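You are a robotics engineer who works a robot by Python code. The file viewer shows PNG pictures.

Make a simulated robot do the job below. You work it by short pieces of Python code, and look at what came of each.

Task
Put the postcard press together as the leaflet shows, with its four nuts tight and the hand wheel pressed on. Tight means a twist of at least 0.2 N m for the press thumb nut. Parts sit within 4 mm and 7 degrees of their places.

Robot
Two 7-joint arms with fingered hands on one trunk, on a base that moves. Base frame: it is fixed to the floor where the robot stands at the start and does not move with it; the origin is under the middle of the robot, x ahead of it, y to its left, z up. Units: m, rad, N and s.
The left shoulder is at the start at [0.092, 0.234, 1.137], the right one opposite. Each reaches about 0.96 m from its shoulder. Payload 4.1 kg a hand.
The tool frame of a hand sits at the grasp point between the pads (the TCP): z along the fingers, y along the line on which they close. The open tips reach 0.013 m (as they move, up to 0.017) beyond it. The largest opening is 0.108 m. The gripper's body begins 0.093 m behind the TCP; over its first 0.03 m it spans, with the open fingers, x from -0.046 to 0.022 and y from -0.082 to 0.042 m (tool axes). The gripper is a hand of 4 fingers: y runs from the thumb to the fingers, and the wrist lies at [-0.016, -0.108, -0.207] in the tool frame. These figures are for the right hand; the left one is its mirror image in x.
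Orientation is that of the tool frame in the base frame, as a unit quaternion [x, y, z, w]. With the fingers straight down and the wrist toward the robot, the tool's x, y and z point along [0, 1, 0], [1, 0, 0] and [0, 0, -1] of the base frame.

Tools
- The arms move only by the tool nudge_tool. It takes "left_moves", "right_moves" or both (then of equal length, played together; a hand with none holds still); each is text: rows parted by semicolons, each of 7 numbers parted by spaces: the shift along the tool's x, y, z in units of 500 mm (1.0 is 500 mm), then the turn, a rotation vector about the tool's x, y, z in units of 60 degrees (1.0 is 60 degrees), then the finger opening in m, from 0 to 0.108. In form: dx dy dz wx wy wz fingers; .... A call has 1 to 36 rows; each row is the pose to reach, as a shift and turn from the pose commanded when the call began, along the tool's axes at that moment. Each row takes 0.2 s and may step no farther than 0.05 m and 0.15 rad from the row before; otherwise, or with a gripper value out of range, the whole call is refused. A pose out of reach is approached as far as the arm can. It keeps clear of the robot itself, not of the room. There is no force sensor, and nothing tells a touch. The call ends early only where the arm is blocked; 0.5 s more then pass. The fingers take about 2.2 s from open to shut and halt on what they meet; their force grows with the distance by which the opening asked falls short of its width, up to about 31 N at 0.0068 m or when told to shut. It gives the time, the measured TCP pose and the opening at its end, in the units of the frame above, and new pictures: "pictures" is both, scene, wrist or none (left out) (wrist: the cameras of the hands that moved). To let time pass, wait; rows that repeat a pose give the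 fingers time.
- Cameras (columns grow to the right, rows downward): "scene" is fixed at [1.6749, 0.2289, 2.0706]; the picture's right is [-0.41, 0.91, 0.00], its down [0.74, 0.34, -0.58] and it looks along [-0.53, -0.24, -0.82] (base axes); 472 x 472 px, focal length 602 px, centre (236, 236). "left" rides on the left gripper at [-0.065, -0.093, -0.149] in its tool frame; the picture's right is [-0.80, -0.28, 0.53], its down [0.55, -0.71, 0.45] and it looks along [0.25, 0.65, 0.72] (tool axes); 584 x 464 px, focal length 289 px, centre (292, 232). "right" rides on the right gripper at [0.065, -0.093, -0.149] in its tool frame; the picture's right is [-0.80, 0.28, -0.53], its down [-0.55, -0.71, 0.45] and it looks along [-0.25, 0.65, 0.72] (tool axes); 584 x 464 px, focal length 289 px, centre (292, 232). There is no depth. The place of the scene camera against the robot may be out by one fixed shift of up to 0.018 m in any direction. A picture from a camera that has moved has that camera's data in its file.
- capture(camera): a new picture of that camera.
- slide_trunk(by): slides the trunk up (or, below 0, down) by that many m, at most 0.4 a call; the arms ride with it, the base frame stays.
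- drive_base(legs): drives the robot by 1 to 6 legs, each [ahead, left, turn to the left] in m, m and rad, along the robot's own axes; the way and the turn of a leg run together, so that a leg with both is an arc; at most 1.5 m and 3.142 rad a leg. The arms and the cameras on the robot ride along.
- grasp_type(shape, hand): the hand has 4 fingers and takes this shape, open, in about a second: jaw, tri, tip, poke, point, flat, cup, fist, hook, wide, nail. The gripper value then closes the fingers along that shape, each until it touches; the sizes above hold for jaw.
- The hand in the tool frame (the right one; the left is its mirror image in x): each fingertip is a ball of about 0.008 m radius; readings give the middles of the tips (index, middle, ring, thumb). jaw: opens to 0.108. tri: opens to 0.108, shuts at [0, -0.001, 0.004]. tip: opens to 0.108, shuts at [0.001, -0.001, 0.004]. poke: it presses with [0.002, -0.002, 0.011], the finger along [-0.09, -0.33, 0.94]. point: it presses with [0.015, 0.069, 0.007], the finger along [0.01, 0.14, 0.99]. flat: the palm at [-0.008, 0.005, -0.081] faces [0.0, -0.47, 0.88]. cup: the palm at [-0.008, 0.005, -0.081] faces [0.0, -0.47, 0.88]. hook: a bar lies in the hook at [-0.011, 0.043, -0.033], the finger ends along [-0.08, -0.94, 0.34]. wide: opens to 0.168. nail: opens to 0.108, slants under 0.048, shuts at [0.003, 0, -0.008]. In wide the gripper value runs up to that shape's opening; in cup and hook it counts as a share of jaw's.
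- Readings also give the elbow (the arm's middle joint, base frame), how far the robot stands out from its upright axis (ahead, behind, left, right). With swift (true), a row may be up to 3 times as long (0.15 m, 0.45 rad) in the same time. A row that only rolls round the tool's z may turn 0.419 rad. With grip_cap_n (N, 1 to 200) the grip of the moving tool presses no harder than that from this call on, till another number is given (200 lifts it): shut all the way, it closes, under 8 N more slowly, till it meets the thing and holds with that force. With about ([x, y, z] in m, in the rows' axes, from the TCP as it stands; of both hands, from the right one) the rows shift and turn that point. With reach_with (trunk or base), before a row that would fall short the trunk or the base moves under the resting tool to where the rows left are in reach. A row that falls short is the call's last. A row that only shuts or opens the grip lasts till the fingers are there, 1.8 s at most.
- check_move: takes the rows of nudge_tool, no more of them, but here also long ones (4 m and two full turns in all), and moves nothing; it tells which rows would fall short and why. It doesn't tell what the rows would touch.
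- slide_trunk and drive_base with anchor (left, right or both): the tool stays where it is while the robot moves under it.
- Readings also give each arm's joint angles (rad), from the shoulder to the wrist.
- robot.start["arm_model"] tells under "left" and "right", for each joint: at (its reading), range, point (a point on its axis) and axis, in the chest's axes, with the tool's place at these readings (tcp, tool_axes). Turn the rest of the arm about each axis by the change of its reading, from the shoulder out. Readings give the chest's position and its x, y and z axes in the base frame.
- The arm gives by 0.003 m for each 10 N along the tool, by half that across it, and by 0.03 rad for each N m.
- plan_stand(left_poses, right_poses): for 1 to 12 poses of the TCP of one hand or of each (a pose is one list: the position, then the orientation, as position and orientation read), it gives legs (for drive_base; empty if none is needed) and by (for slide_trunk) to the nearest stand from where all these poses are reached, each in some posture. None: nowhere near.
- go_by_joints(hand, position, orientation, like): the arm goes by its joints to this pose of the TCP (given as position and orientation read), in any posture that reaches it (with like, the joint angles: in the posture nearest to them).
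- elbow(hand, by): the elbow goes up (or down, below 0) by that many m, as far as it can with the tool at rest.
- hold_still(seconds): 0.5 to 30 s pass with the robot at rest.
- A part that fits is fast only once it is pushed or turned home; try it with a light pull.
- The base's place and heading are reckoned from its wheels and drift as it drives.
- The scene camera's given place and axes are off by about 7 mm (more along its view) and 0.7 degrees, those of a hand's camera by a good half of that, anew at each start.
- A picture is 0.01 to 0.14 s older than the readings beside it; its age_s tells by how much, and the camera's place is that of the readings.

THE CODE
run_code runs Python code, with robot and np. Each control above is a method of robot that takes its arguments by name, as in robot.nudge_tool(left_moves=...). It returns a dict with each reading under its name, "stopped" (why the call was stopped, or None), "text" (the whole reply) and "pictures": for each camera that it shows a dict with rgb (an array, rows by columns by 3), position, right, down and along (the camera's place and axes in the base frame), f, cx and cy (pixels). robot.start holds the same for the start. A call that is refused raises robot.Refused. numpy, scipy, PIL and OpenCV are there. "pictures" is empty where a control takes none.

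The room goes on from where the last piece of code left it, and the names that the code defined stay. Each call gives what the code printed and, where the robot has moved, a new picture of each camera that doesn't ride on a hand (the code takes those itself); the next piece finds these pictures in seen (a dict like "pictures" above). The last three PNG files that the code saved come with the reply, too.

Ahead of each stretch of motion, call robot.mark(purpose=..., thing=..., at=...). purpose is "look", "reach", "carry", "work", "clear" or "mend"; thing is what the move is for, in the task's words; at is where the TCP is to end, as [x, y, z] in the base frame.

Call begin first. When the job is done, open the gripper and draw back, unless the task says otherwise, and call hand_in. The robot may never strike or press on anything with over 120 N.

Request:
begin()

```text
The code runs in /workdir/runs/start0.
clock: 0.0
left_position: [0.6815, 0.0968, 1.171]
left_orientation: [0.707, 0.707, 0.001, -0.001]
left_width: 0.1073
left_shape: jaw
left_fingertips: [[-0.0089, 0.0603, 0.0038], [0.0101, 0.0617, 0.0045], [0.0273, 0.0619, 0.0], [0.0071, -0.0619, 0.0018]]
left_joint angles: [1.452, 0.644, -0.623, 1.768, 0.991, -1.979, 1.086]
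left_elbow: [0.4603, 0.3469, 1.1514]
right_position: [0.4562, -0.3477, 1.0887]
right_orientation: [0.707, 0.707, -0.001, -0.001]
right_width: 0.1078
right_shape: jaw
right_fingertips: [[0.0093, 0.0607, 0.0038], [-0.0098, 0.0615, 0.0038], [-0.0283, 0.0619, -0.0003], [-0.0069, -0.0611, 0.0019]]
right_joint angles: [0.625, 1.768, -0.103, 2.152, -1.538, 1.375, -2.393]
right_elbow: [0.131, -0.6065, 1.2206]
trunk travel left (down, up): [-0.625, 0.315]
robot x, y, heading: [0.0019, -0.0027, -0.004]
stands out: [0.764, 0.289, 0.421, 0.686]
chest position: [0.0046, -0.002, 1.1184]
chest axes: [[1.0, 0.0, -0.0037], [0.0, 1.0, 0.0013], [0.0037, -0.0013, 1.0]]
at 0 s; pictures: scene
```

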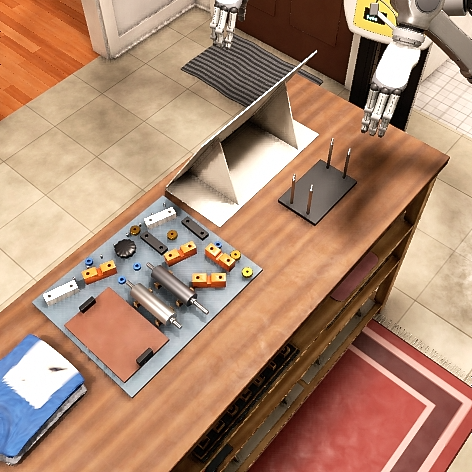

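```python
import numpy as np, json
from PIL import Image
print(robot.start.keys())
print({k:v for k,v in robot.start.items() if k not in ('pictures','text')})
sc=robot.start['pictures']['scene']
print({k:v for k,v in sc.items() if k!='rgb'})
L=robot.capture(camera='left'); R=robot.capture(camera='right')
print(L.keys()); print(L['text'])
l=L['pictures']['left']; r=R['pictures']['right']
print({k:v for k,v in l.items() if k!='rgb'}); print({k:v for k,v in r.items() if k!='rgb'})
Image.fromarray(sc['rgb']).resize((1416,1416),Image.LANCZOS).save('s.png')
Image.fromarray(l['rgb']).resize((1168,928),Image.LANCZOS).save('l.png')
Image.fromarray(r['rgb']).resize((1168,928),Image.LANCZOS).save('r.png')
```

```text
dict_keys(['stopped', 'text', 'clock', 'left_position', 'left_orientation', 'left_width', 'left_shape', 'left_fingertips', 'left_joint angles', 'left_elbow', 'right_position', 'right_orientation', 'right_width', 'right_shape', 'right_fingertips', 'right_joint angles', 'right_elbow', 'trunk travel left (down, up)', 'robot x, y, heading', 'stands out', 'chest position', 'chest axes', 'pictures', 'arm_model'])
{'stopped': None, 'clock': 0.0, 'left_position': [0.6815, 0.0968, 1.171], 'left_orientation': [0.707, 0.707, 0.001, -0.001], 'left_width': 0.1073, 'left_shape': 'jaw', 'left_fingertips': [[-0.0089, 0.0603, 0.0038], [0.0101, 0.0617, 0.0045], [0.0273, 0.0619, 0.0], [0.0071, -0.0619, 0.0018]], 'left_joint angles': [1.452, 0.644, -0.623, 1.768, 0.991, -1.979, 1.086], 'left_elbow': [0.4603, 0.3469, 1.1514], 'right_position': [0.4562, -0.3477, 1.0887], 'right_orientation': [0.707, 0.707, -0.001, -0.001], 'right_width': 0.1078, 'right_shape': 'jaw', 'right_fingertips': [[0.0093, 0.0607, 0.0038], [-0.0098, 0.0615, 0.0038], [-0.0283, 0.0619, -0.0003], [-0.0069, -0.0611, 0.0019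]], 'right_joint angles': [0.625, 1.768, -0.103, 2.152, -1.538, 1.375, -2.393], 'right_elbow': [0.131, -0.6065, 1.2206], 'trunk travel left (down, up)': [-0.625, 0.315], 'robot x, y, heading': [0.0019, -0.0027, -0.004], 'stands out': [0.764, 0.289, 0.421, 0.686], 'chest position': [0.0046, -0.002, 1.1184], 'chest axes': [[1.0, 0.0, -0.0037], [0.0, 1.0, 0.0013], [0.0037, -0.0013, 1.0]], 'arm_model': {'left': {'at': [1.45194, 0.64333, -0.62396, 1.76889, 0.99187, -1.97868, 1.08542], 'range': [[-1.15192, 2.96706], [-0.40143, 2.56563], [-2.56563, 2.56563], [0.03491, 2.51327], [-2.86234, 2.86234], [-2.00713, 2.00713], [-3.00197, 3.00197]], 'point': [[0.0659, 0.1672, 0.0003], [0.0874, 0.2351, 0.0186], [0.1948, 0.2758, 0.0181], [0.4545, 0.347, 0.0355], [0.4958, 0.2676, 0.0999], [0.564, 0.116, 0.2643], [0.5974, 0.1159, 0.2206]], 'axis': [[0.0011, -0.9557, -0.2942], [0.1151, -0.2922, 0.9494], [-0.935, -0.3545, 0.0043], [0.2049, -0.5502, -0.8095], [-0.0997, 0.811, -0.5765], [-0.7029, -0.4675, -0.5361], [-0.6069, 0.0012, 0.7948]], 'slides': [False, False, False, False, False, False, False], 'tcp': [0.6735, 0.0995, 0.058], 'tool_axes': [[0.0, 1.0, -0.0016], [1.0, 0.0001, 0.0064], [0.0064, -0.0016, -1.0]]}, 'right': {'at': [0.62483, 1.76784, -0.10245, 2.15286, -1.53798, 1.37462, -2.39354], 'range': [[-1.15192, 2.96706], [-0.40143, 2.56563], [-2.56563, 2.56563], [0.03491, 2.51327], [-2.86234, 2.86234], [-2.00713, 2.00713], [-3.00197, 3.00197]], 'point': [[0.0659, -0.1642, 0.0008], [0.0786, -0.2365, 0.0048], [0.0854, -0.3485, 0.0296], [0.1286, -0.6047, 0.1025], [0.218, -0.5571, 0.146], [0.3375, -0.3594, 0.1818], [0.3709, -0.3595, 0.1381]], 'axis': [[-0.0011, -0.9549, 0.2968], [-0.809, -0.1736, -0.5616], [0.0594, -0.9746, 0.2158], [-0.499, 0.1582, 0.852], [0.6896, 0.668, 0.2798], [-0.5409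, 0.732, -0.4143], [0.6068, -0.0015, -0.7949]], 'slides': [False, False, False, False, False, False, False], 'tcp': [0.447, -0.3436, -0.0245], 'tool_axes': [[-0.0004, 1.0, -0.0022], [1.0, 0.0004, 0.0062], [0.0062, -0.0022, -1.0]]}}}
{'position': array([1.6749, 0.2289, 2.0706]), 'right': array([-0.4149,  0.9099,  0.    ]), 'down': array([ 0.7422,  0.3384, -0.5785]), 'along': array([-0.5263, -0.24  , -0.8157]), 'f': 602.4, 'cx': 236.0, 'cy': 236.0, 'age_s': 0.029}
dict_keys(['stopped', 'text', 'taken', 'pictures'])
taken
{'position': array([0.5891, 0.0302, 1.3209]), 'right': array([-0.2842, -0.7971, -0.5327]), 'down': array([-0.706 ,  0.55  , -0.4463]), 'along': array([ 0.6488,  0.2492, -0.719 ]), 'f': 288.9, 'cx': 292.0, 'cy': 232.0, 'age_s': 0.028}
{'position': array([ 0.362 , -0.2811,  1.2375]), 'right': array([ 0.2841, -0.7979,  0.5315]), 'down': array([-0.7062, -0.5491, -0.4468]), 'along': array([ 0.6485, -0.2485, -0.7196]), 'f': 288.9, 'cx': 292.0, 'cy': 232.0, 'age_s': 0.038}
at 0 s; pictures: s.png, l.png, r.png
```

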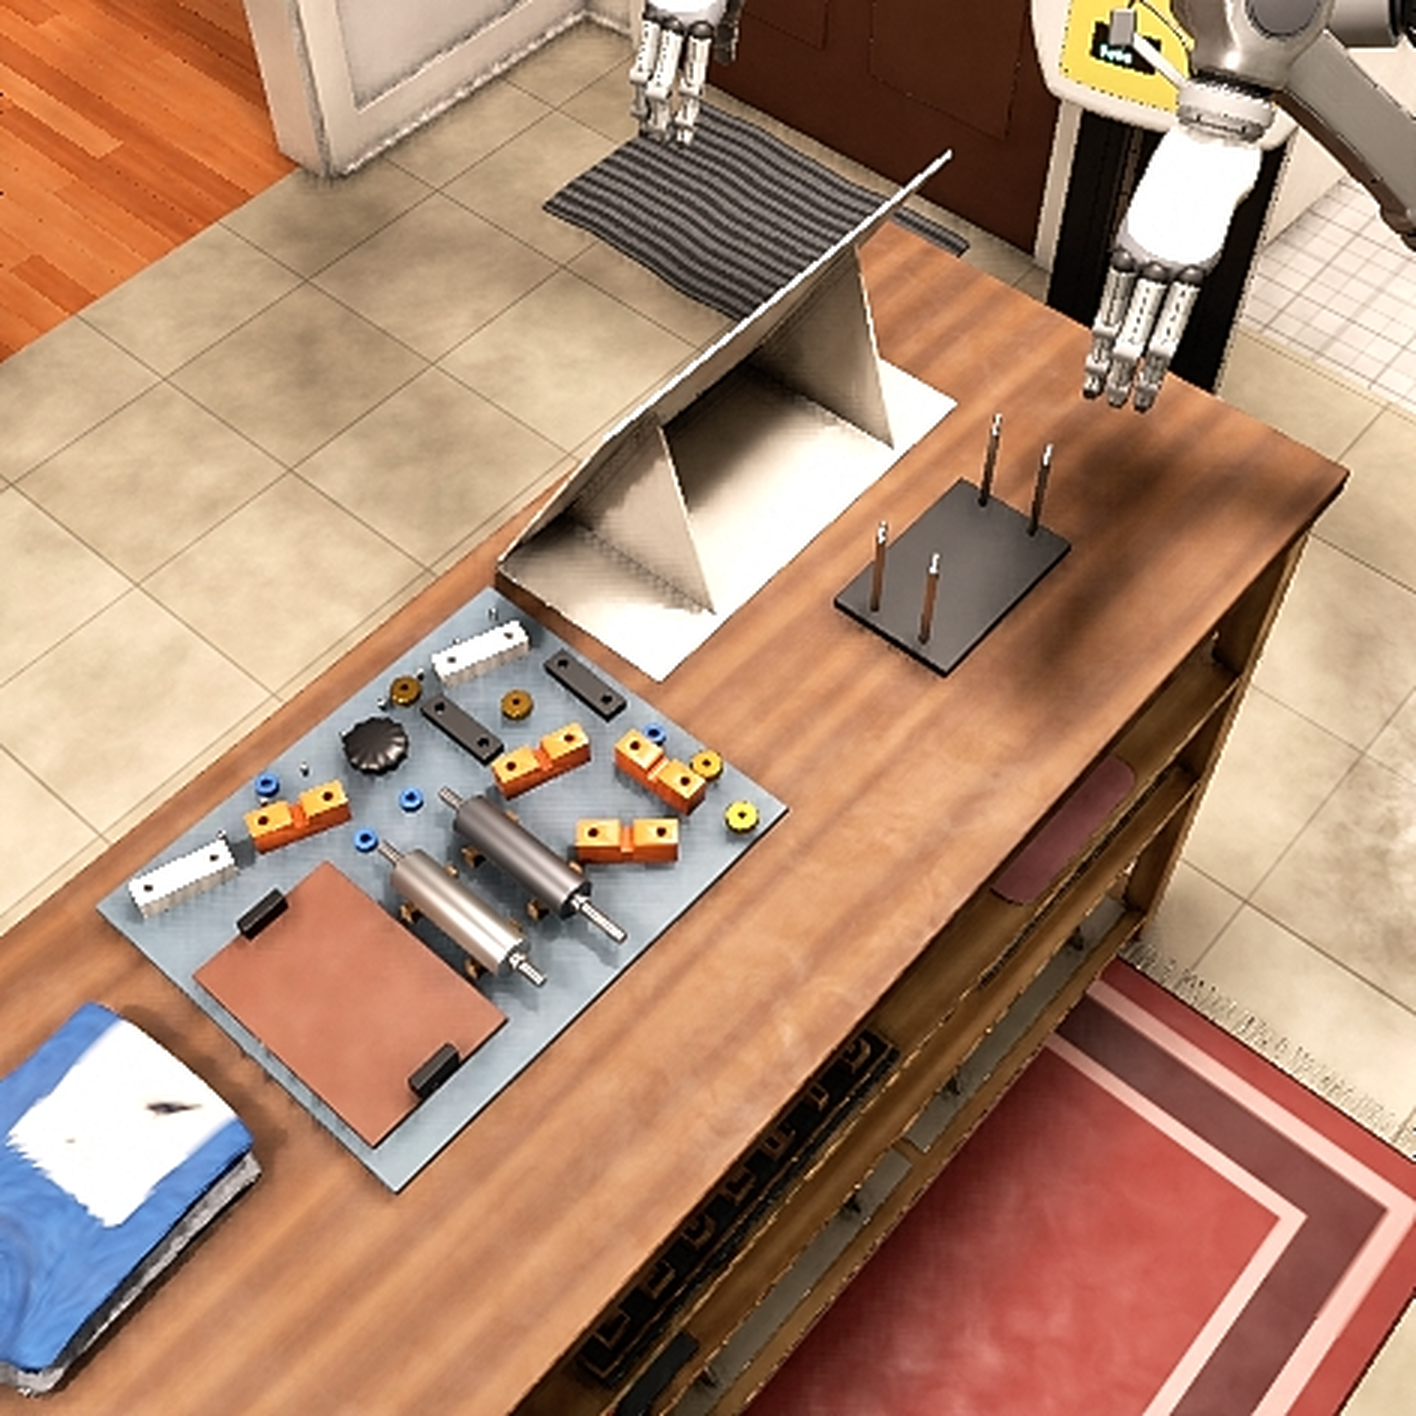

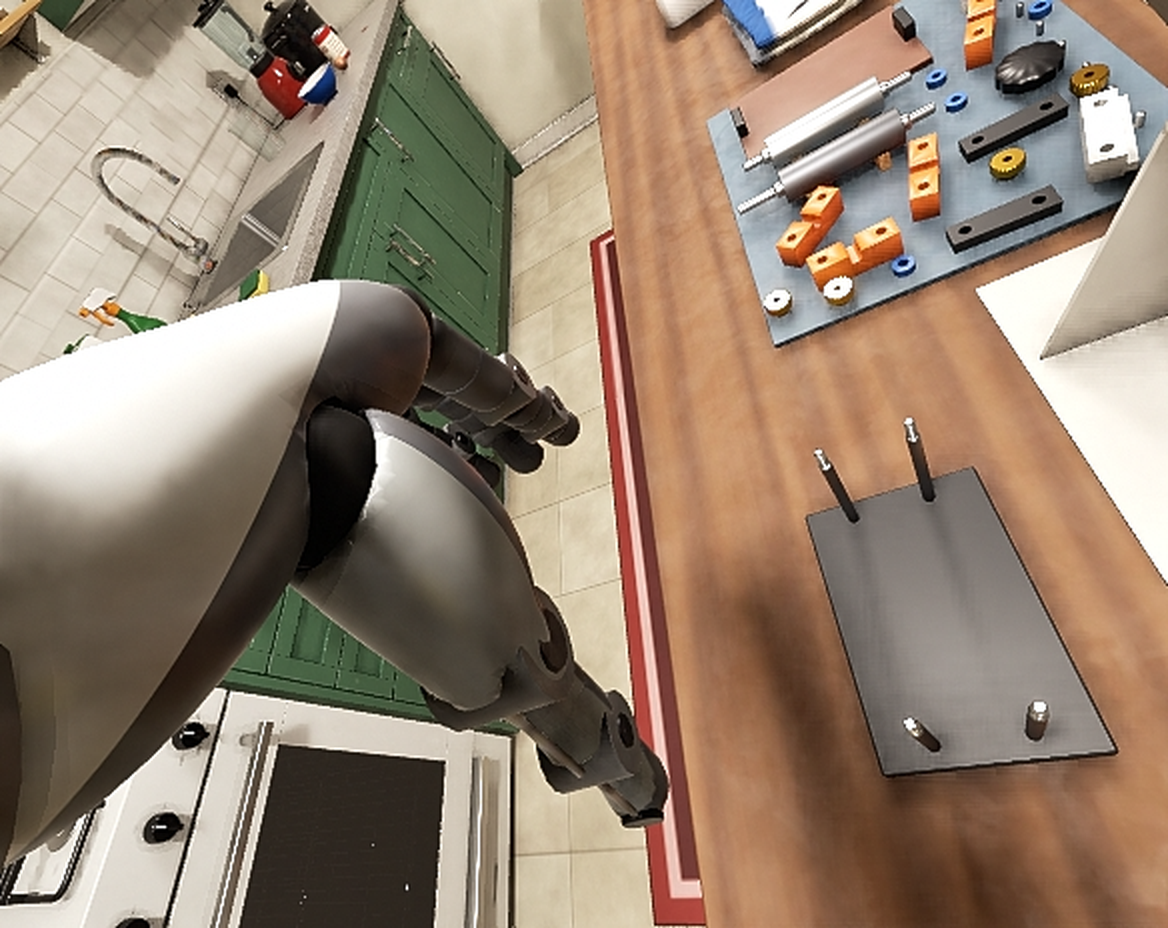

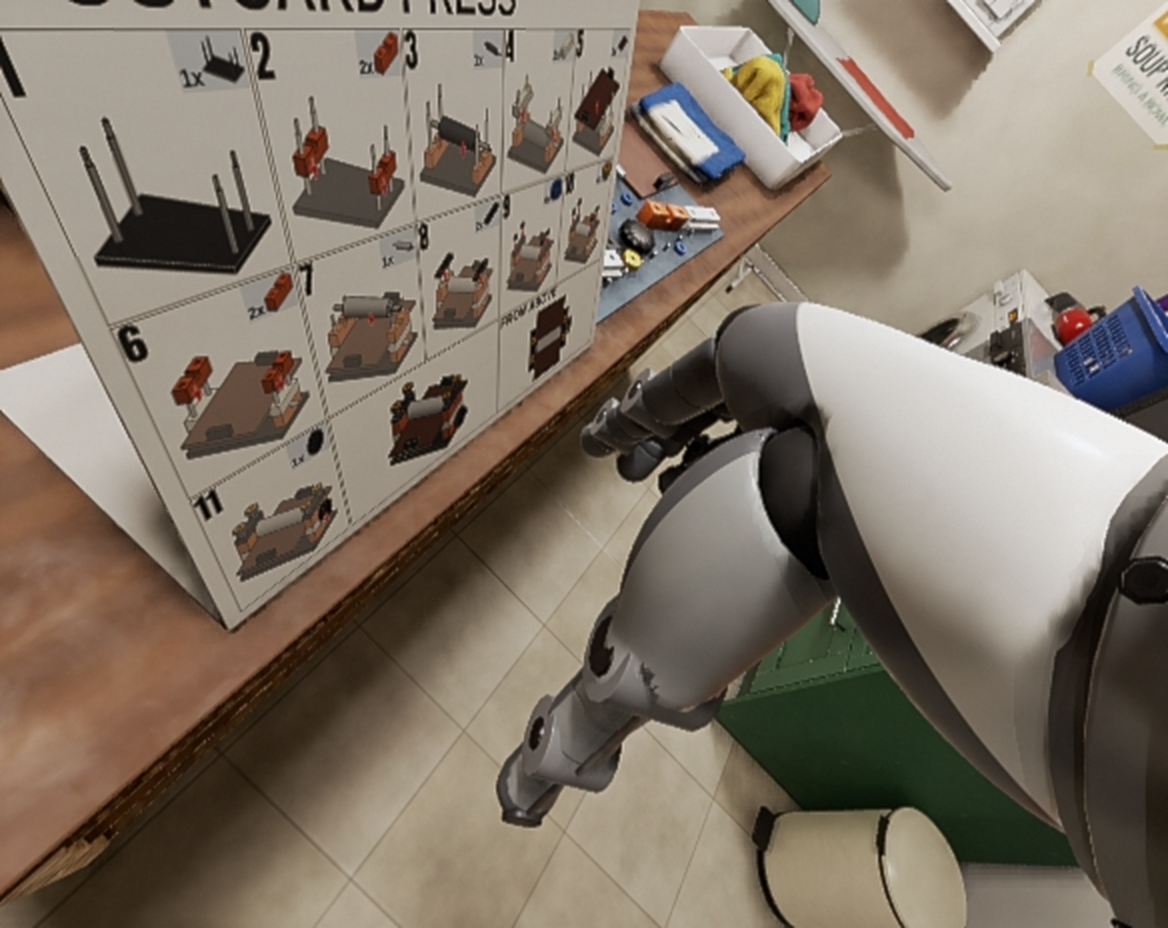

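```python
import cv2
from scipy.spatial.transform import Rotation as Rot
def ray(p,u,v):
    d=np.array(p['along'])+np.array(p['right'])*(u-p['cx'])/p['f']+np.array(p['down'])*(v-p['cy'])/p['f']
    return np.array(p['position']),d/np.linalg.norm(d)
def onz(p,u,v,z):
    o,d=ray(p,u,v); return o+d*(z-o[2])/d[2]
def proj(p,X):
    d=np.atleast_2d(X)-np.array(p['position']); z=d@np.array(p['along'])
    return np.squeeze(np.stack([p['cx']+p['f']*(d@np.array(p['right']))/z,p['cy']+p['f']*(d@np.array(p['down']))/z],-1))
def tri(*obs):
    A=np.zeros((3,3));b=np.zeros(3)
    rs=[ray(*o) for o in obs]
    for o,d in rs:
        M=np.eye(3)-np.outer(d,d);A+=M;b+=M@o
    X=np.linalg.solve(A,b)
    return X,[np.linalg.norm(np.cross(X-o,d)) for o,d in rs]
def crop(p,u0,v0,u1,v1,s,name,grid=None,interp=Image.LANCZOS):
    im=Image.fromarray(p['rgb'] if isinstance(p,dict) else p).crop((u0,v0,u1,v1)).resize((int((u1-u0)*s),int((v1-v0)*s)),interp)
    if grid:
        from PIL import ImageDraw
        d=ImageDraw.Draw(im)
        for u in range((u0//grid+1)*grid,u1,grid):
            d.line([((u-u0)*s,0),((u-u0)*s,8)],fill=(0,255,0)); d.text(((u-u0)*s+2,8),str(u),fill=(0,255,0))
        for v in range((v0//grid+1)*grid,v1,grid):
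            d.line([(0,(v-v0)*s),(8,(v-v0)*s)],fill=(0,255,0)); d.text((10,(v-v0)*s-4),str(v),fill=(0,255,0))
    im.save(name); return im
np.set_printoptions(precision=4,suppress=True,linewidth=160)
S0,L0,R0=sc,l,r
pts={'base FR':((836/3,603/3),(974/2,467/2)),'base FL':((946/3,670/3),(807/2,517/2)),'base NL':((1071/3,546/3),(884/2,774/2)),'base NR':((962/3,478/3),(1117/2,751/2)),
'stud FL':((935/3,555/3),(819/2,452/2)),'stud FR':((883/3,523/3),(909/2,421/2)),'stud NL':((1049/3,445/3),(910/2,721/2)),'stud NR':((997/3,415/3),(1040/2,707/2)),
'mat NL':((789/3,808/3),(777/2,346/2)),'mat FL':((397/3,1190/3),(708/2,122/2)),'stand':((663/3,680/3),(976/2,288/2))}
for k,(a,b) in pts.items():
    print(k,*tri((S0,*a),(L0,*b)))
# rectify leaflet
src=np.float32([[0,29],[615,29],[588,345],[238,612]])/2
crop(R0,0,0,330,330,4,'r.png',grid=20)
```

```text
base FR [ 0.7691 -0.0748  0.8898] [np.float64(0.008726182172080989), np.float64(0.008726182172080932)]
base FL [0.7994 0.0343 0.8905] [np.float64(0.0076948540517409545), np.float64(0.007694854051741028)]
base NL [0.6302 0.0847 0.8875] [np.float64(0.008899848259169705), np.float64(0.008899848259169715)]
base NR [ 0.5992 -0.0249  0.8958] [np.float64(0.008004369180611986), np.float64(0.008004369180611919)]
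stud FL [0.7784 0.0066 0.999 ] [np.float64(0.006446787761711625), np.float64(0.006446787761711657)]
stud FR [ 0.7645 -0.0415  1.0001] [np.float64(0.006262838519412932), np.float64(0.006262838519412939)]
stud NL [0.6337 0.0494 1.0003] [np.float64(0.007666799499354445), np.float64(0.007666799499354421)]
stud NR [0.6191 0.0011 1.0018] [np.float64(0.0065954006994382655), np.float64(0.006595400699438275)]
mat NL [ 0.9678 -0.0323  0.8819] [np.float64(0.007913298734628227), np.float64(0.007913298734628236)]
mat FL [ 1.3594 -0.153   0.8831] [np.float64(0.0065644323378612245), np.float64(0.0065644323378612444)]
stand [ 0.8973 -0.1729  0.8854] [np.float64(0.00782737898408551), np.float64(0.007827378984085543)]
at 0 s; pictures: r.png
```

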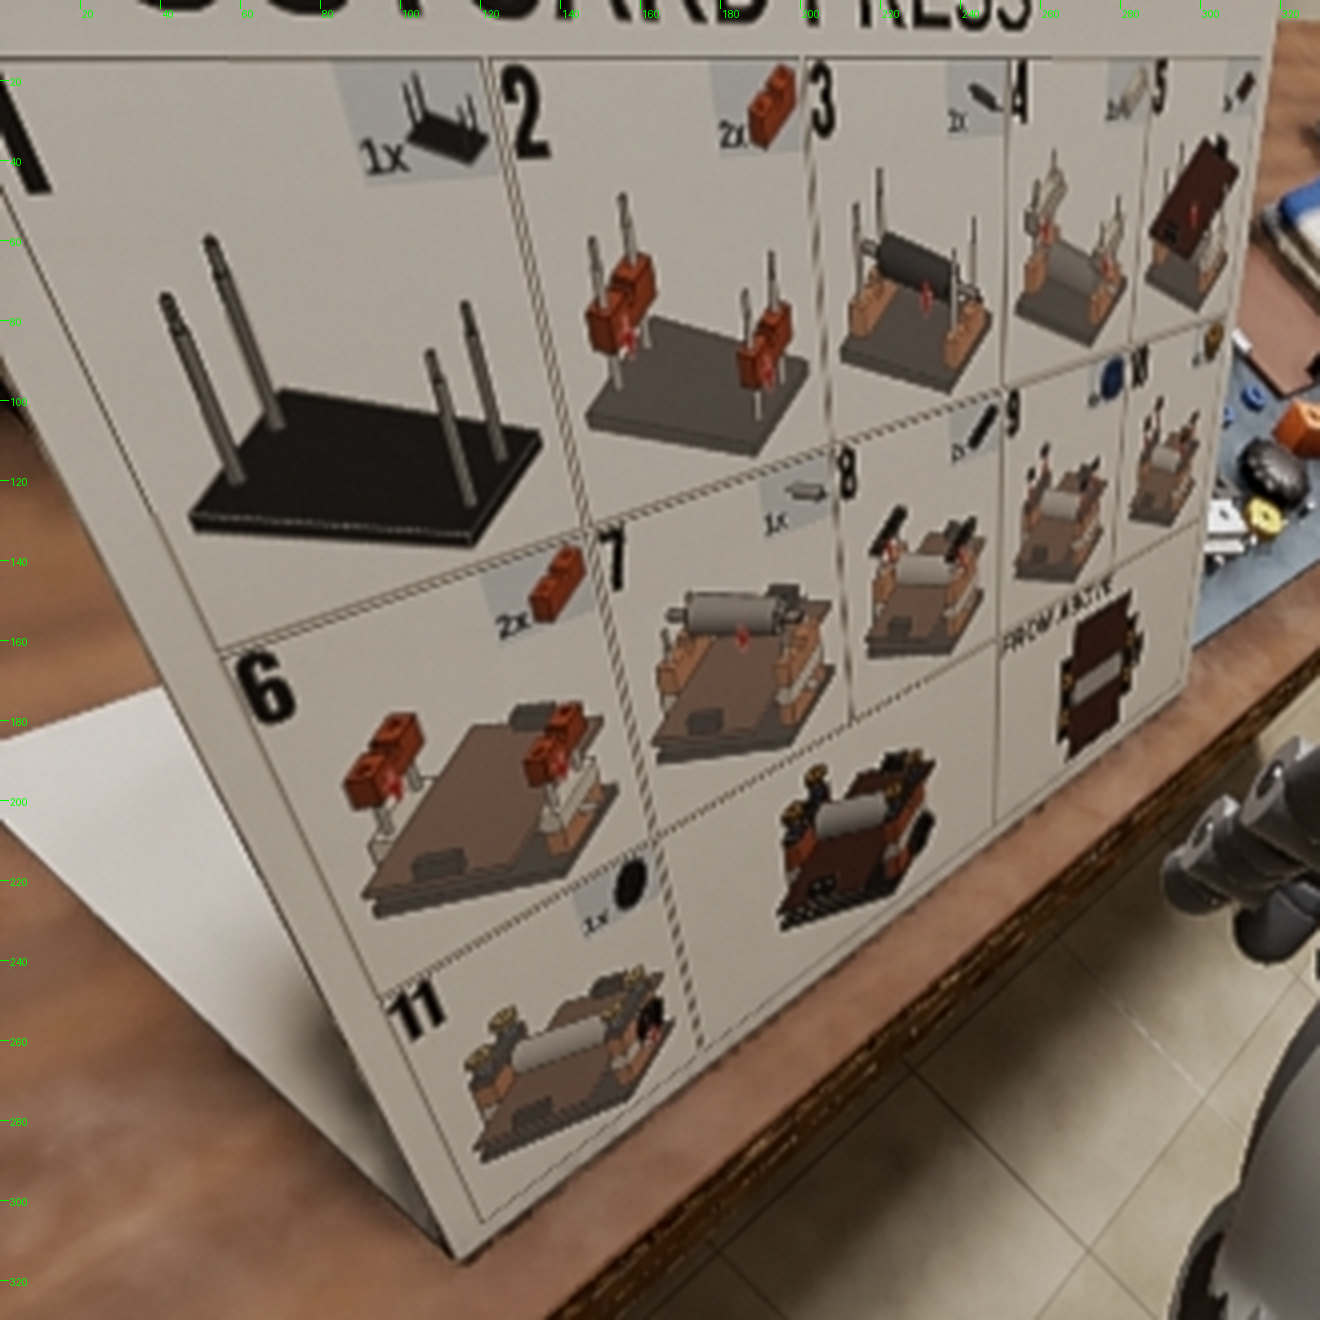

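```python
import time
def avg(cam,n=8):
    ps=[robot.capture(camera=cam)['pictures'][cam] for i in range(n)]
    p=dict(ps[-1]); p['rgb']=np.clip(np.mean([q['rgb'].astype(float) for q in ps],0)+.5,0,255).astype(np.uint8)
    print(cam,'noise',np.std(ps[0]['rgb'].astype(float)-ps[-1]['rgb']))
    return p
t=time.time()
S0=avg('scene');L0=avg('left');R0=avg('right')
print(time.time()-t)
crop(L0,340,0,584,190,6,'l.png',grid=20)
crop(S0,20,185,275,405,6,'s.png',grid=20)
src=np.float32([[480,58],[1258,56],[1180,688],[484,1222]])/4
# grid corners: top (col1|2 line), top right, bottom right, bottom left -> use col line for homography
src=np.float32([[487,58],[1258,56],[1180,688],[702,1050]])/4-0.5
W=300;H=300
dst=np.float32([[W,0],[5*W,0],[5*W,3*H],[W,3*H]])+[30,100]
Hm=cv2.getPerspectiveTransform(src,dst.astype(np.float32))
Image.fromarray(cv2.warpPerspective(R0['rgb'],Hm,(5*W+60,3*H+140),flags=cv2.INTER_CUBIC)).save('r.png')
```

```text
scene noise 1.2276616784945154
left noise 6.672706322549501
right noise 4.109437286719368
11.524230241775513
at 0 s; pictures: l.png, s.png, r.png
```

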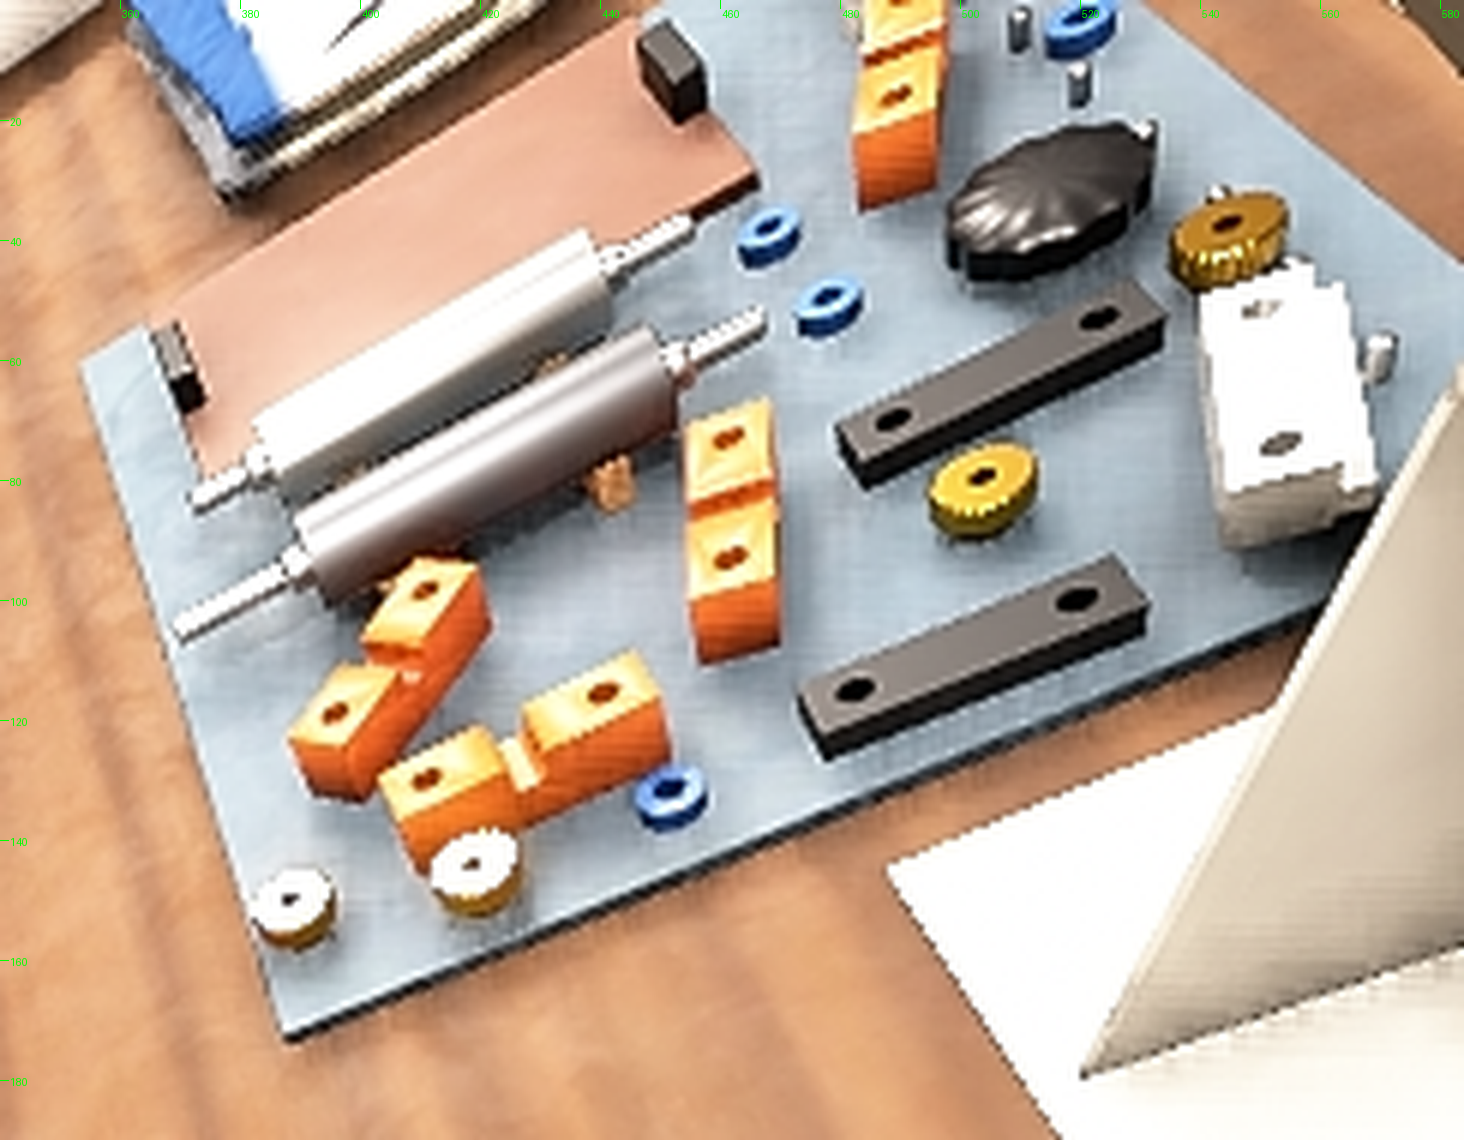

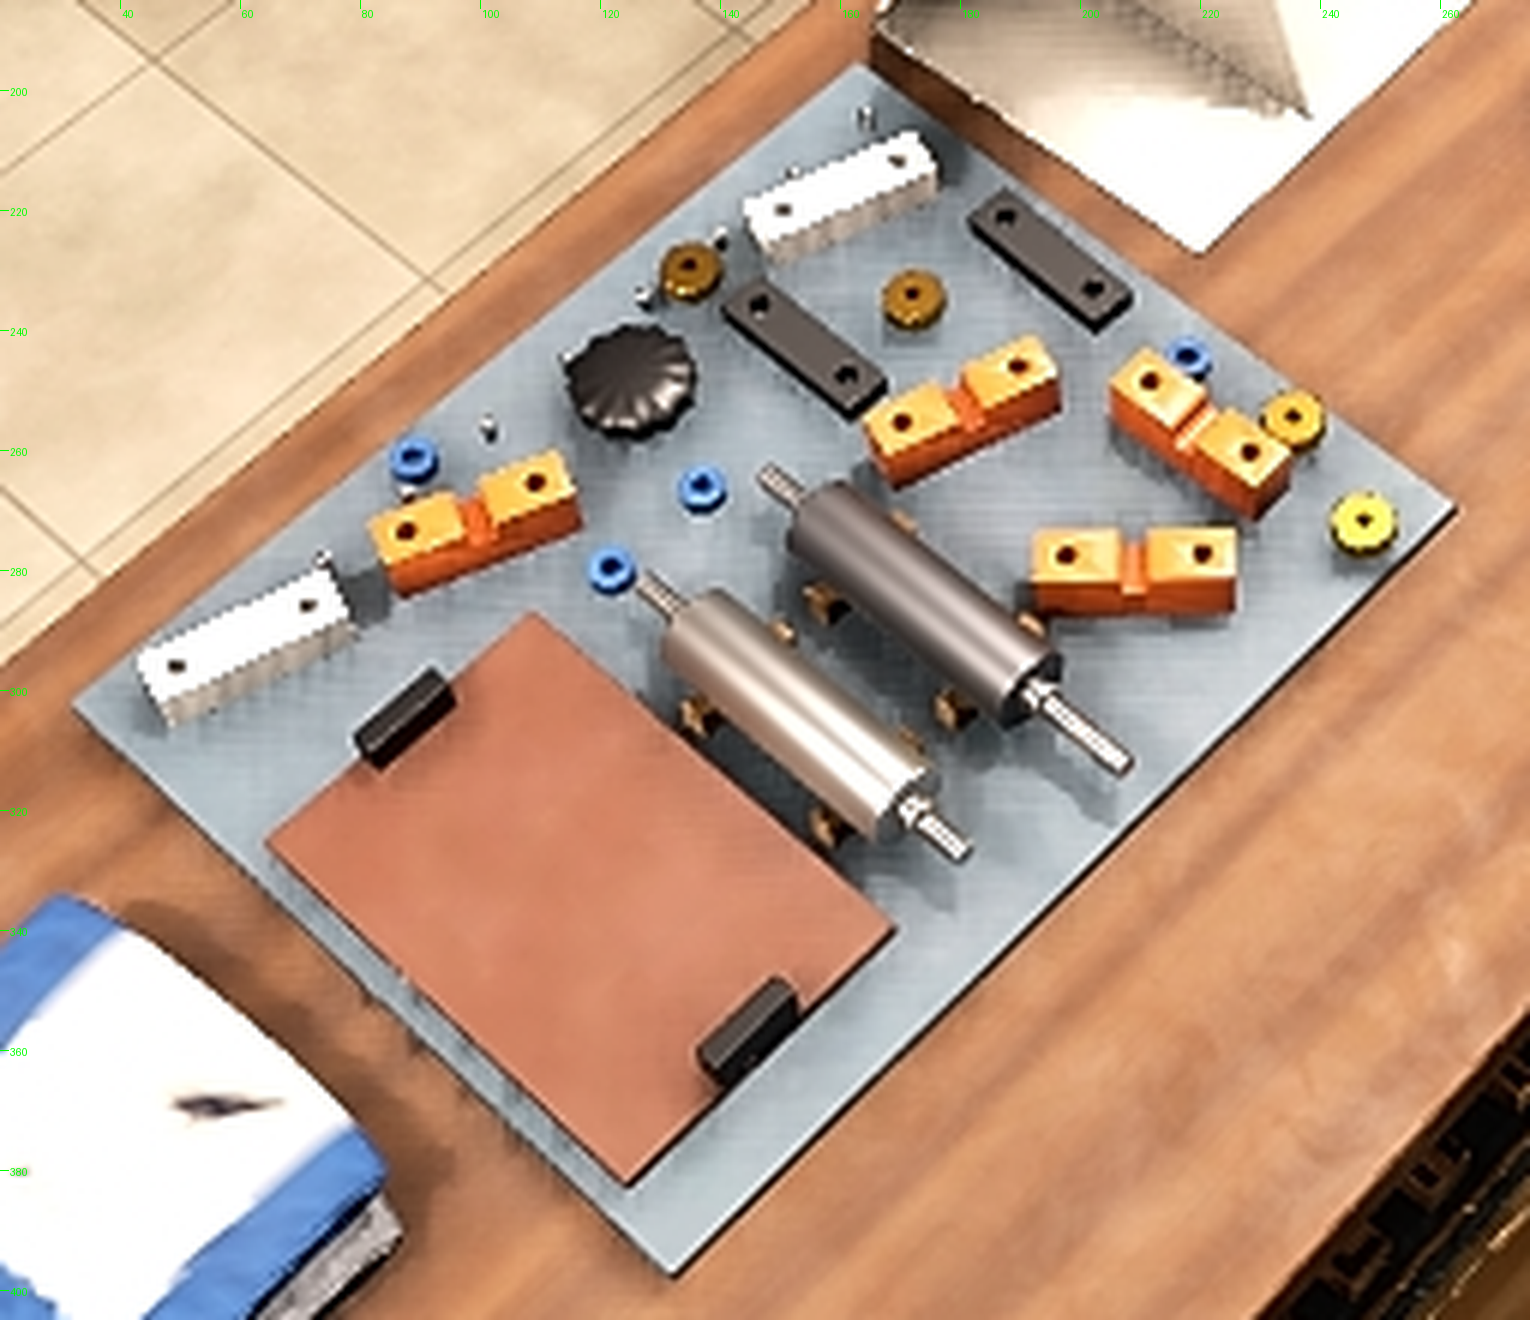

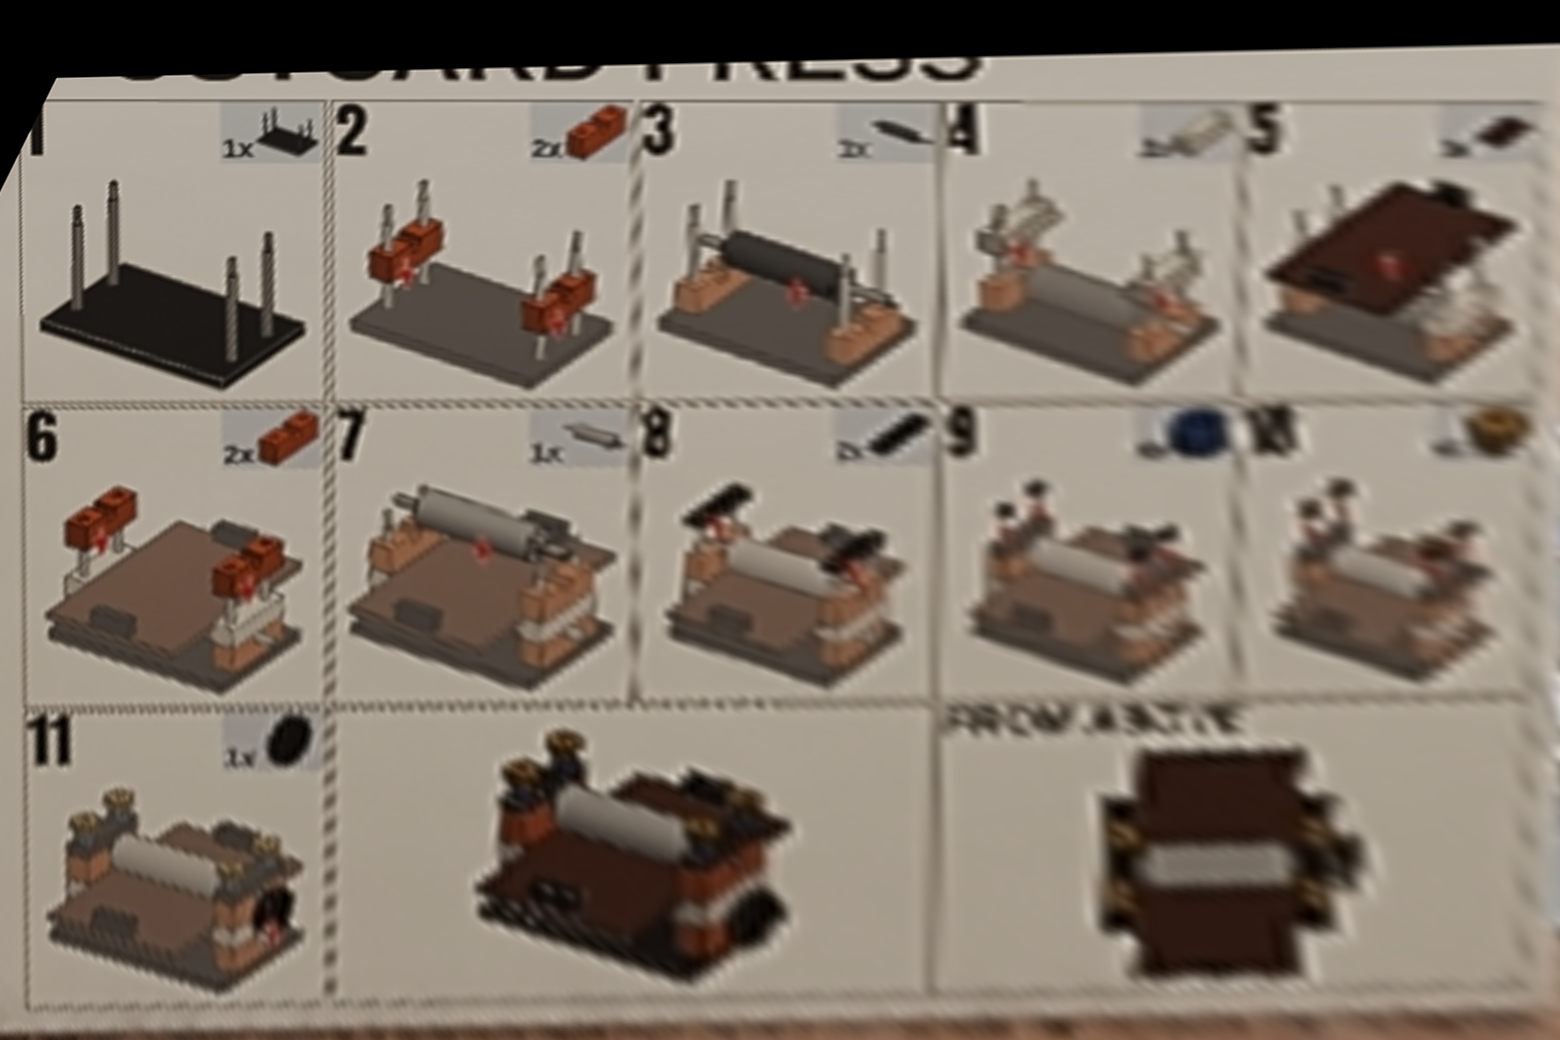

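```python
zt=0.88
for k,(u,v) in {'tab NL':(1348,470),'tab NR':(888,222),'tab L edge':(510,1416),'tab R edge':(0,922),'stand back far':(663,680),'stand back near':(957,403),'stand front far':(498,575),'mat a':(789,808),'mat b':(397,1190),'mat c':(97,908),'mat d':(490,587)}.items():
    print(k,onz(S0,u/3,v/3,zt))
print('leaflet top near',  'ray',ray(S0,950/3,152/3))
print('leaflet bottom near', onz(R0,460/4,1262/4,zt),'far',onz(R0,1188/4,688/4,zt))
# floor line of the cabinets in the left picture
for (u,v) in [(513,170),(505,480),(513,735),(513,855),(513,920),(590,240),(655,925),(700,925)]:
    print((u,v),onz(L0,u/2,v/2,0))
for (u,v) in [(315,280),(400,0),(215,690)]:
    print('counter',(u,v),onz(L0,u/2,v/2,0.9))
for (u,v) in [(1117,957),(1416,1145),(730,1416),(1135,945),(330,180),(590,20),(1040,280),(1220,390),(1416,320)]:
    print('floor scene',(u,v),onz(S0,u/3,v/3,0))
for (u,v) in [(720,710),(830,810),(1075,865),(760,860)]:
    print('floor right',(u,v),onz(R0,u/2,v/2,0),onz(R0,u/2,v/2,0.3))
# top view mosaics
def topview(p,z,x0,x1,y0,y1,res):
    xs=np.arange(x1,x0,-res);ys=np.arange(y1,y0,-res)
    X,Y=np.meshgrid(xs,ys,indexing='ij')
    P=np.stack([X,Y,np.full_like(X,z)],-1).reshape(-1,3)
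    uv=proj(p,P).reshape(X.shape+(2,)).astype(np.float32)-0.5
    dep=((P-p['position'])@p['along']).reshape(X.shape)
    im=cv2.remap(p['rgb'],uv[...,0],uv[...,1],cv2.INTER_CUBIC); im[dep<=0]=0
    return im
a=topview(L0,0,-0.5,3.5,-1.5,2.0,0.005); b=topview(S0,0,-0.5,3.5,-1.5,2.0,0.005)
Image.fromarray(np.hstack([a,b])).save('a.png')
Image.fromarray(topview(S0,zt,0.2,1.8,-0.8,0.5,0.0015)).save('b.png')
```

```text
tab NL [0.4336 0.2895 0.88  ]
tab NR [ 0.2911 -0.2046  0.88  ]
tab L edge [ 1.4578 -0.0077  0.88  ]
tab R edge [ 1.3034 -0.5203  0.88  ]
stand back far [ 0.8965 -0.1665  0.88  ]
stand back near [ 0.4998 -0.0559  0.88  ]
stand front far [ 0.8545 -0.3419  0.88  ]
mat a [ 0.9673 -0.0246  0.88  ]
mat b [ 1.3595 -0.1471  0.88  ]
mat c [ 1.2636 -0.4616  0.88  ]
mat d [ 0.869  -0.3418  0.88  ]
leaflet top near ray (array([1.6749, 0.2289, 2.0706]), array([-0.7681, -0.2107, -0.6046]))
leaflet bottom near [ 0.4443 -0.2562  0.88  ] far [ 0.8251 -0.3669  0.88  ]
(513, 170) [3.8196 0.2386 0.    ]
(505, 480) [1.9292 0.7792 0.    ]
(513, 735) [1.1289 0.9565 0.    ]
(513, 855) [ 0.8738  1.0246 -0.    ]
(513, 920) [0.7553 1.0562 0.    ]
(590, 240) [2.7915 0.0965 0.    ]
(655, 925) [0.6477 0.7136 0.    ]
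(700, 925) [0.6209 0.6202 0.    ]
counter (315, 280) [1.8765 0.5999 0.9   ]
counter (400, 0) [3.4682 0.1654 0.9   ]
counter (215, 690) [1.0106 0.7706 0.9   ]
floor scene (1117, 957) [0.4772 0.2579 0.    ]
floor scene (1416, 1145) [0.5712 0.6586 0.    ]
floor scene (730, 1416) [1.197  0.0375 0.    ]
floor scene (1135, 945) [0.451  0.2739 0.    ]
floor scene (330, 180) [-0.4267 -1.4655  0.    ]
floor scene (590, 20) [-1.0435 -1.2602  0.    ]
floor scene (1040, 280) [-0.6996 -0.2378  0.    ]
floor scene (1220, 390) [-0.5713  0.1078  0.    ]
floor scene (1416, 320) [-0.8649  0.3601  0.    ]
floor right (720, 710) [ 1.016  -1.3378  0.    ] [ 0.8574 -1.0816  0.3   ]
floor right (830, 810) [ 0.9257 -1.7726  0.    ] [ 0.789 -1.411  0.3  ]
floor right (1075, 865) [ 1.218  -3.0806  0.    ] [ 1.0104 -2.4019  0.3   ]
floor right (760, 860) [ 0.7216 -1.5243  0.    ] [ 0.6344 -1.2229  0.3   ]
at 0 s; pictures: a.png, b.png
```

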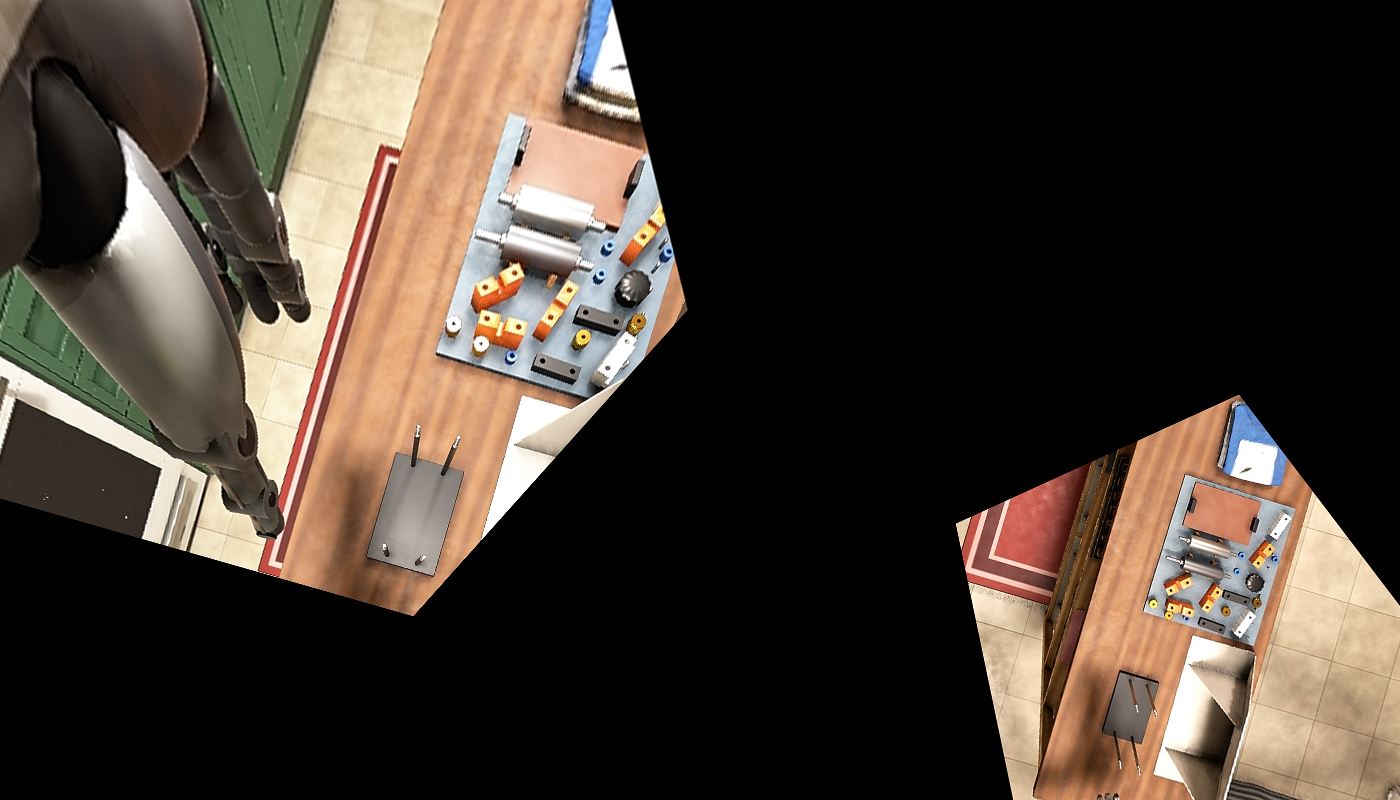

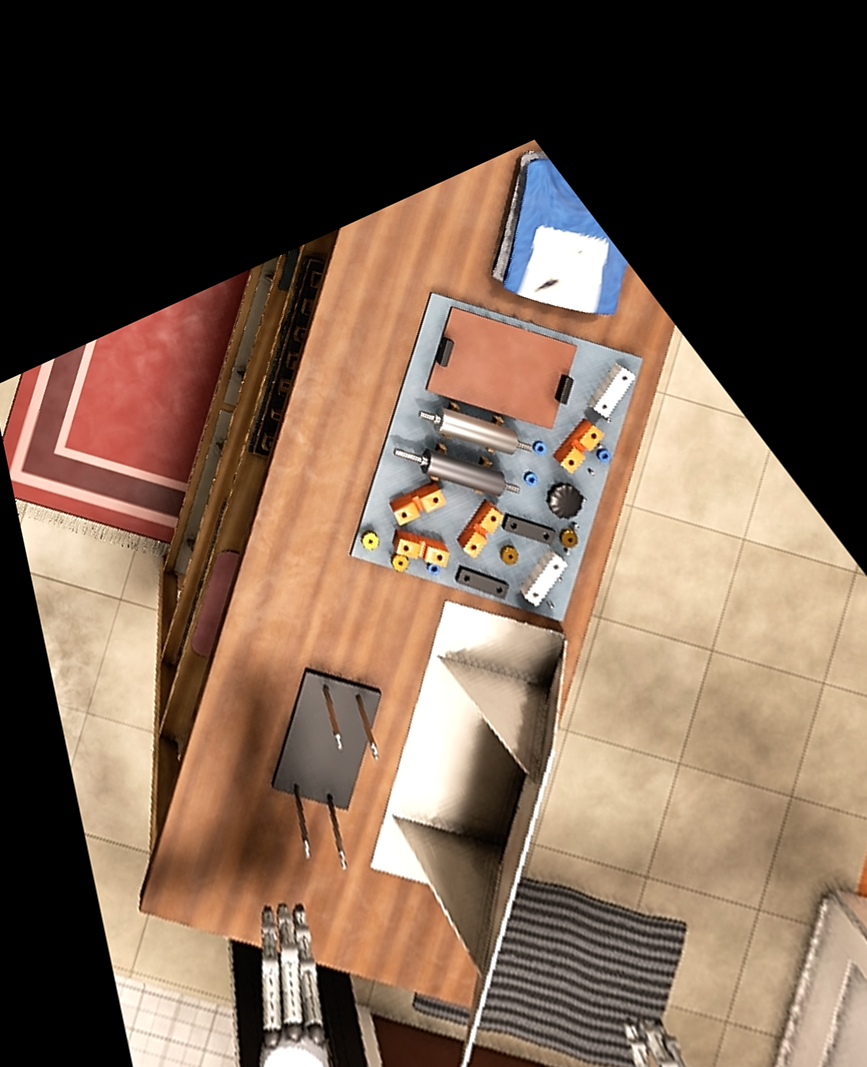

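```python
src_helpers = r'''
import numpy as np, cv2, time
from PIL import Image, ImageDraw
from scipy.spatial.transform import Rotation as Rot, Slerp
from scipy.optimize import least_squares, minimize
def nrm(v): v=np.array(v,float); return v/np.linalg.norm(v)
def Rq(q): return Rot.from_quat(q).as_matrix()
def Rv(v): return Rot.from_rotvec(v).as_matrix()
def vR(R): return Rot.from_matrix(R).as_rotvec()
def qR(R): return Rot.from_matrix(R).as_quat()
def Rz(a): return Rv([0,0,a])
D=np.pi/180
'''
exec(src_helpers)
TH=-16.1*D
RT=Rz(TH)
def uv(P): return np.array(P)@RT          # base -> table coords
def xy(P): return np.array(P)@RT.T        # table -> base
AM=robot.start['arm_model']
def fk_chest(hand,q):
    m=AM[hand]; R=np.eye(3); t=np.zeros(3); pts=[];axs=[]
    for i in range(7):
        p=R@np.array(m['point'][i])+t; a=R@nrm(m['axis'][i]); pts.append(p); axs.append(a)
        Ri=Rv(a*(q[i]-m['at'][i])); R=Ri@R; t=Ri@(t-p)+p
    Rt=np.array(m['tool_axes']).T
    U,_,Vt=np.linalg.svd(Rt); Rt=U@Vt
    return R@np.array(m['tcp'])+t, R@Rt, np.array(pts), np.array(axs)
ST=dict(robot.start)
def chest(st=None):
    st=st or ST
    return np.array(st['chest position']), np.array(st['chest axes']).T
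def pose(hand,st=None):
    st=st or ST
    return np.array(st[hand+'_position']), Rq(st[hand+'_orientation'])
for h in ('left','right'):
    p,R,pts,_=fk_chest(h,ST[h+'_joint angles']); c,C=chest()
    print(h,C@p+c,pose(h)[0],vR((C@R).T@pose(h)[1]))
CAM={}
for h,p in (('left',L0),('right',R0)):
    t,R=pose(h); CAM[h]=(R.T@(p['position']-t),R.T@np.stack([p['right'],p['down'],p['along']],1)); print(h,CAM[h])
def camof(h,t,R):
    c,C=CAM[h]; M=R@C
    return dict(position=t+R@c,right=M[:,0],down=M[:,1],along=M[:,2],f=288.9,cx=292.,cy=232.)
def Rdown(yaw): # fingers down, tool y along heading yaw (base frame)
    return Rz(yaw)@np.array([[0,1,0],[1,0,0],[0,0,-1.]])
from matplotlib.path import Path
maskR=Path(np.array([(570,440),(590,390),(710,320),(760,290),(810,290),(1200,450),(1200,950),(1090,950),(1050,820),(835,620),(720,730),(615,790),(545,840),(485,820),(495,760),(590,610),(640,500),(610,490)])/2)
def leaf(a,b): return xy([0.497+a*0.413,-0.11+b*0.153,0.88+b*0.257])
keyp=np.array([leaf(a,b) for a in (0.4,0.6,0.8,0.98) for b in (0.03,0.3,0.6,0.9)])
handpts=np.array([[x,y,z] for x in(-.051,.025) for y in (-.07,.078) for z in (0.015,-0.14)]+[[.065,-.093,-.149],[-.016,-.108,-.207]])
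nleaf=xy([0,-0.859,0.512])
rng=np.random.default_rng(0); best=[]
p0,Rr0=pose('right')
for i in range(60000):
    t=xy([rng.uniform(.6,.9),rng.uniform(-.35,-.12),rng.uniform(.93,1.2)]); w=rng.normal(size=3)*[.35,.35,.7]
    R=Rv(w)@Rr0
    H=handpts@R.T+t
    if ((H-leaf(0,0))@nleaf).min()<0.05 or H[:,2].min()<0.93: continue
    c=camof('right',t,R); q=proj(c,keyp)
    if ((keyp-c['position'])@c['along']).min()<0.05 or q.min()<4 or q[:,0].max()>580 or q[:,1].max()>460 or maskR.contains_points(q).any(): continue
    e1=proj(c,keyp+xy([.001,0,0]))-q; e2=proj(c,keyp+xy([0,.000512,.000859]))-q
    s=np.linalg.svd(np.stack([e1,e2],-1),compute_uv=False)[:,1]
    best.append((s.mean()-0.08*np.linalg.norm(w),s.min(),t,w))
best.sort(key=lambda x:-x[0])
for b in best[:6]: print(b)
crop(L0,0,0,360,464,3,'l.png',grid=20)
```

```text
left [0.6787 0.0981 1.1745] [0.6815 0.0968 1.171 ] [0.0034 0.0042 0.0025]
right [ 0.4516 -0.3459  1.0918] [ 0.4562 -0.3477  1.0887] [ 0.0049  0.0005 -0.0011]
left (array([-0.0662, -0.0924, -0.1501]), array([[-0.7986,  0.5487,  0.2472],
       [-0.2842, -0.706 ,  0.6488],
       [ 0.5304,  0.4479,  0.7197]]))
right (array([ 0.0666, -0.0946, -0.1485]), array([[-0.7979, -0.5491, -0.2485],
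       [ 0.2826, -0.7049,  0.6505],
       [-0.5323,  0.4488,  0.7178]]))
Traceback (most recent call last):
  File "code5", line 47, in <module>
    from matplotlib.path import Path
ModuleNotFoundError: No module named 'matplotlib'
at 0 s; pictures: none, as the robot has not moved
```

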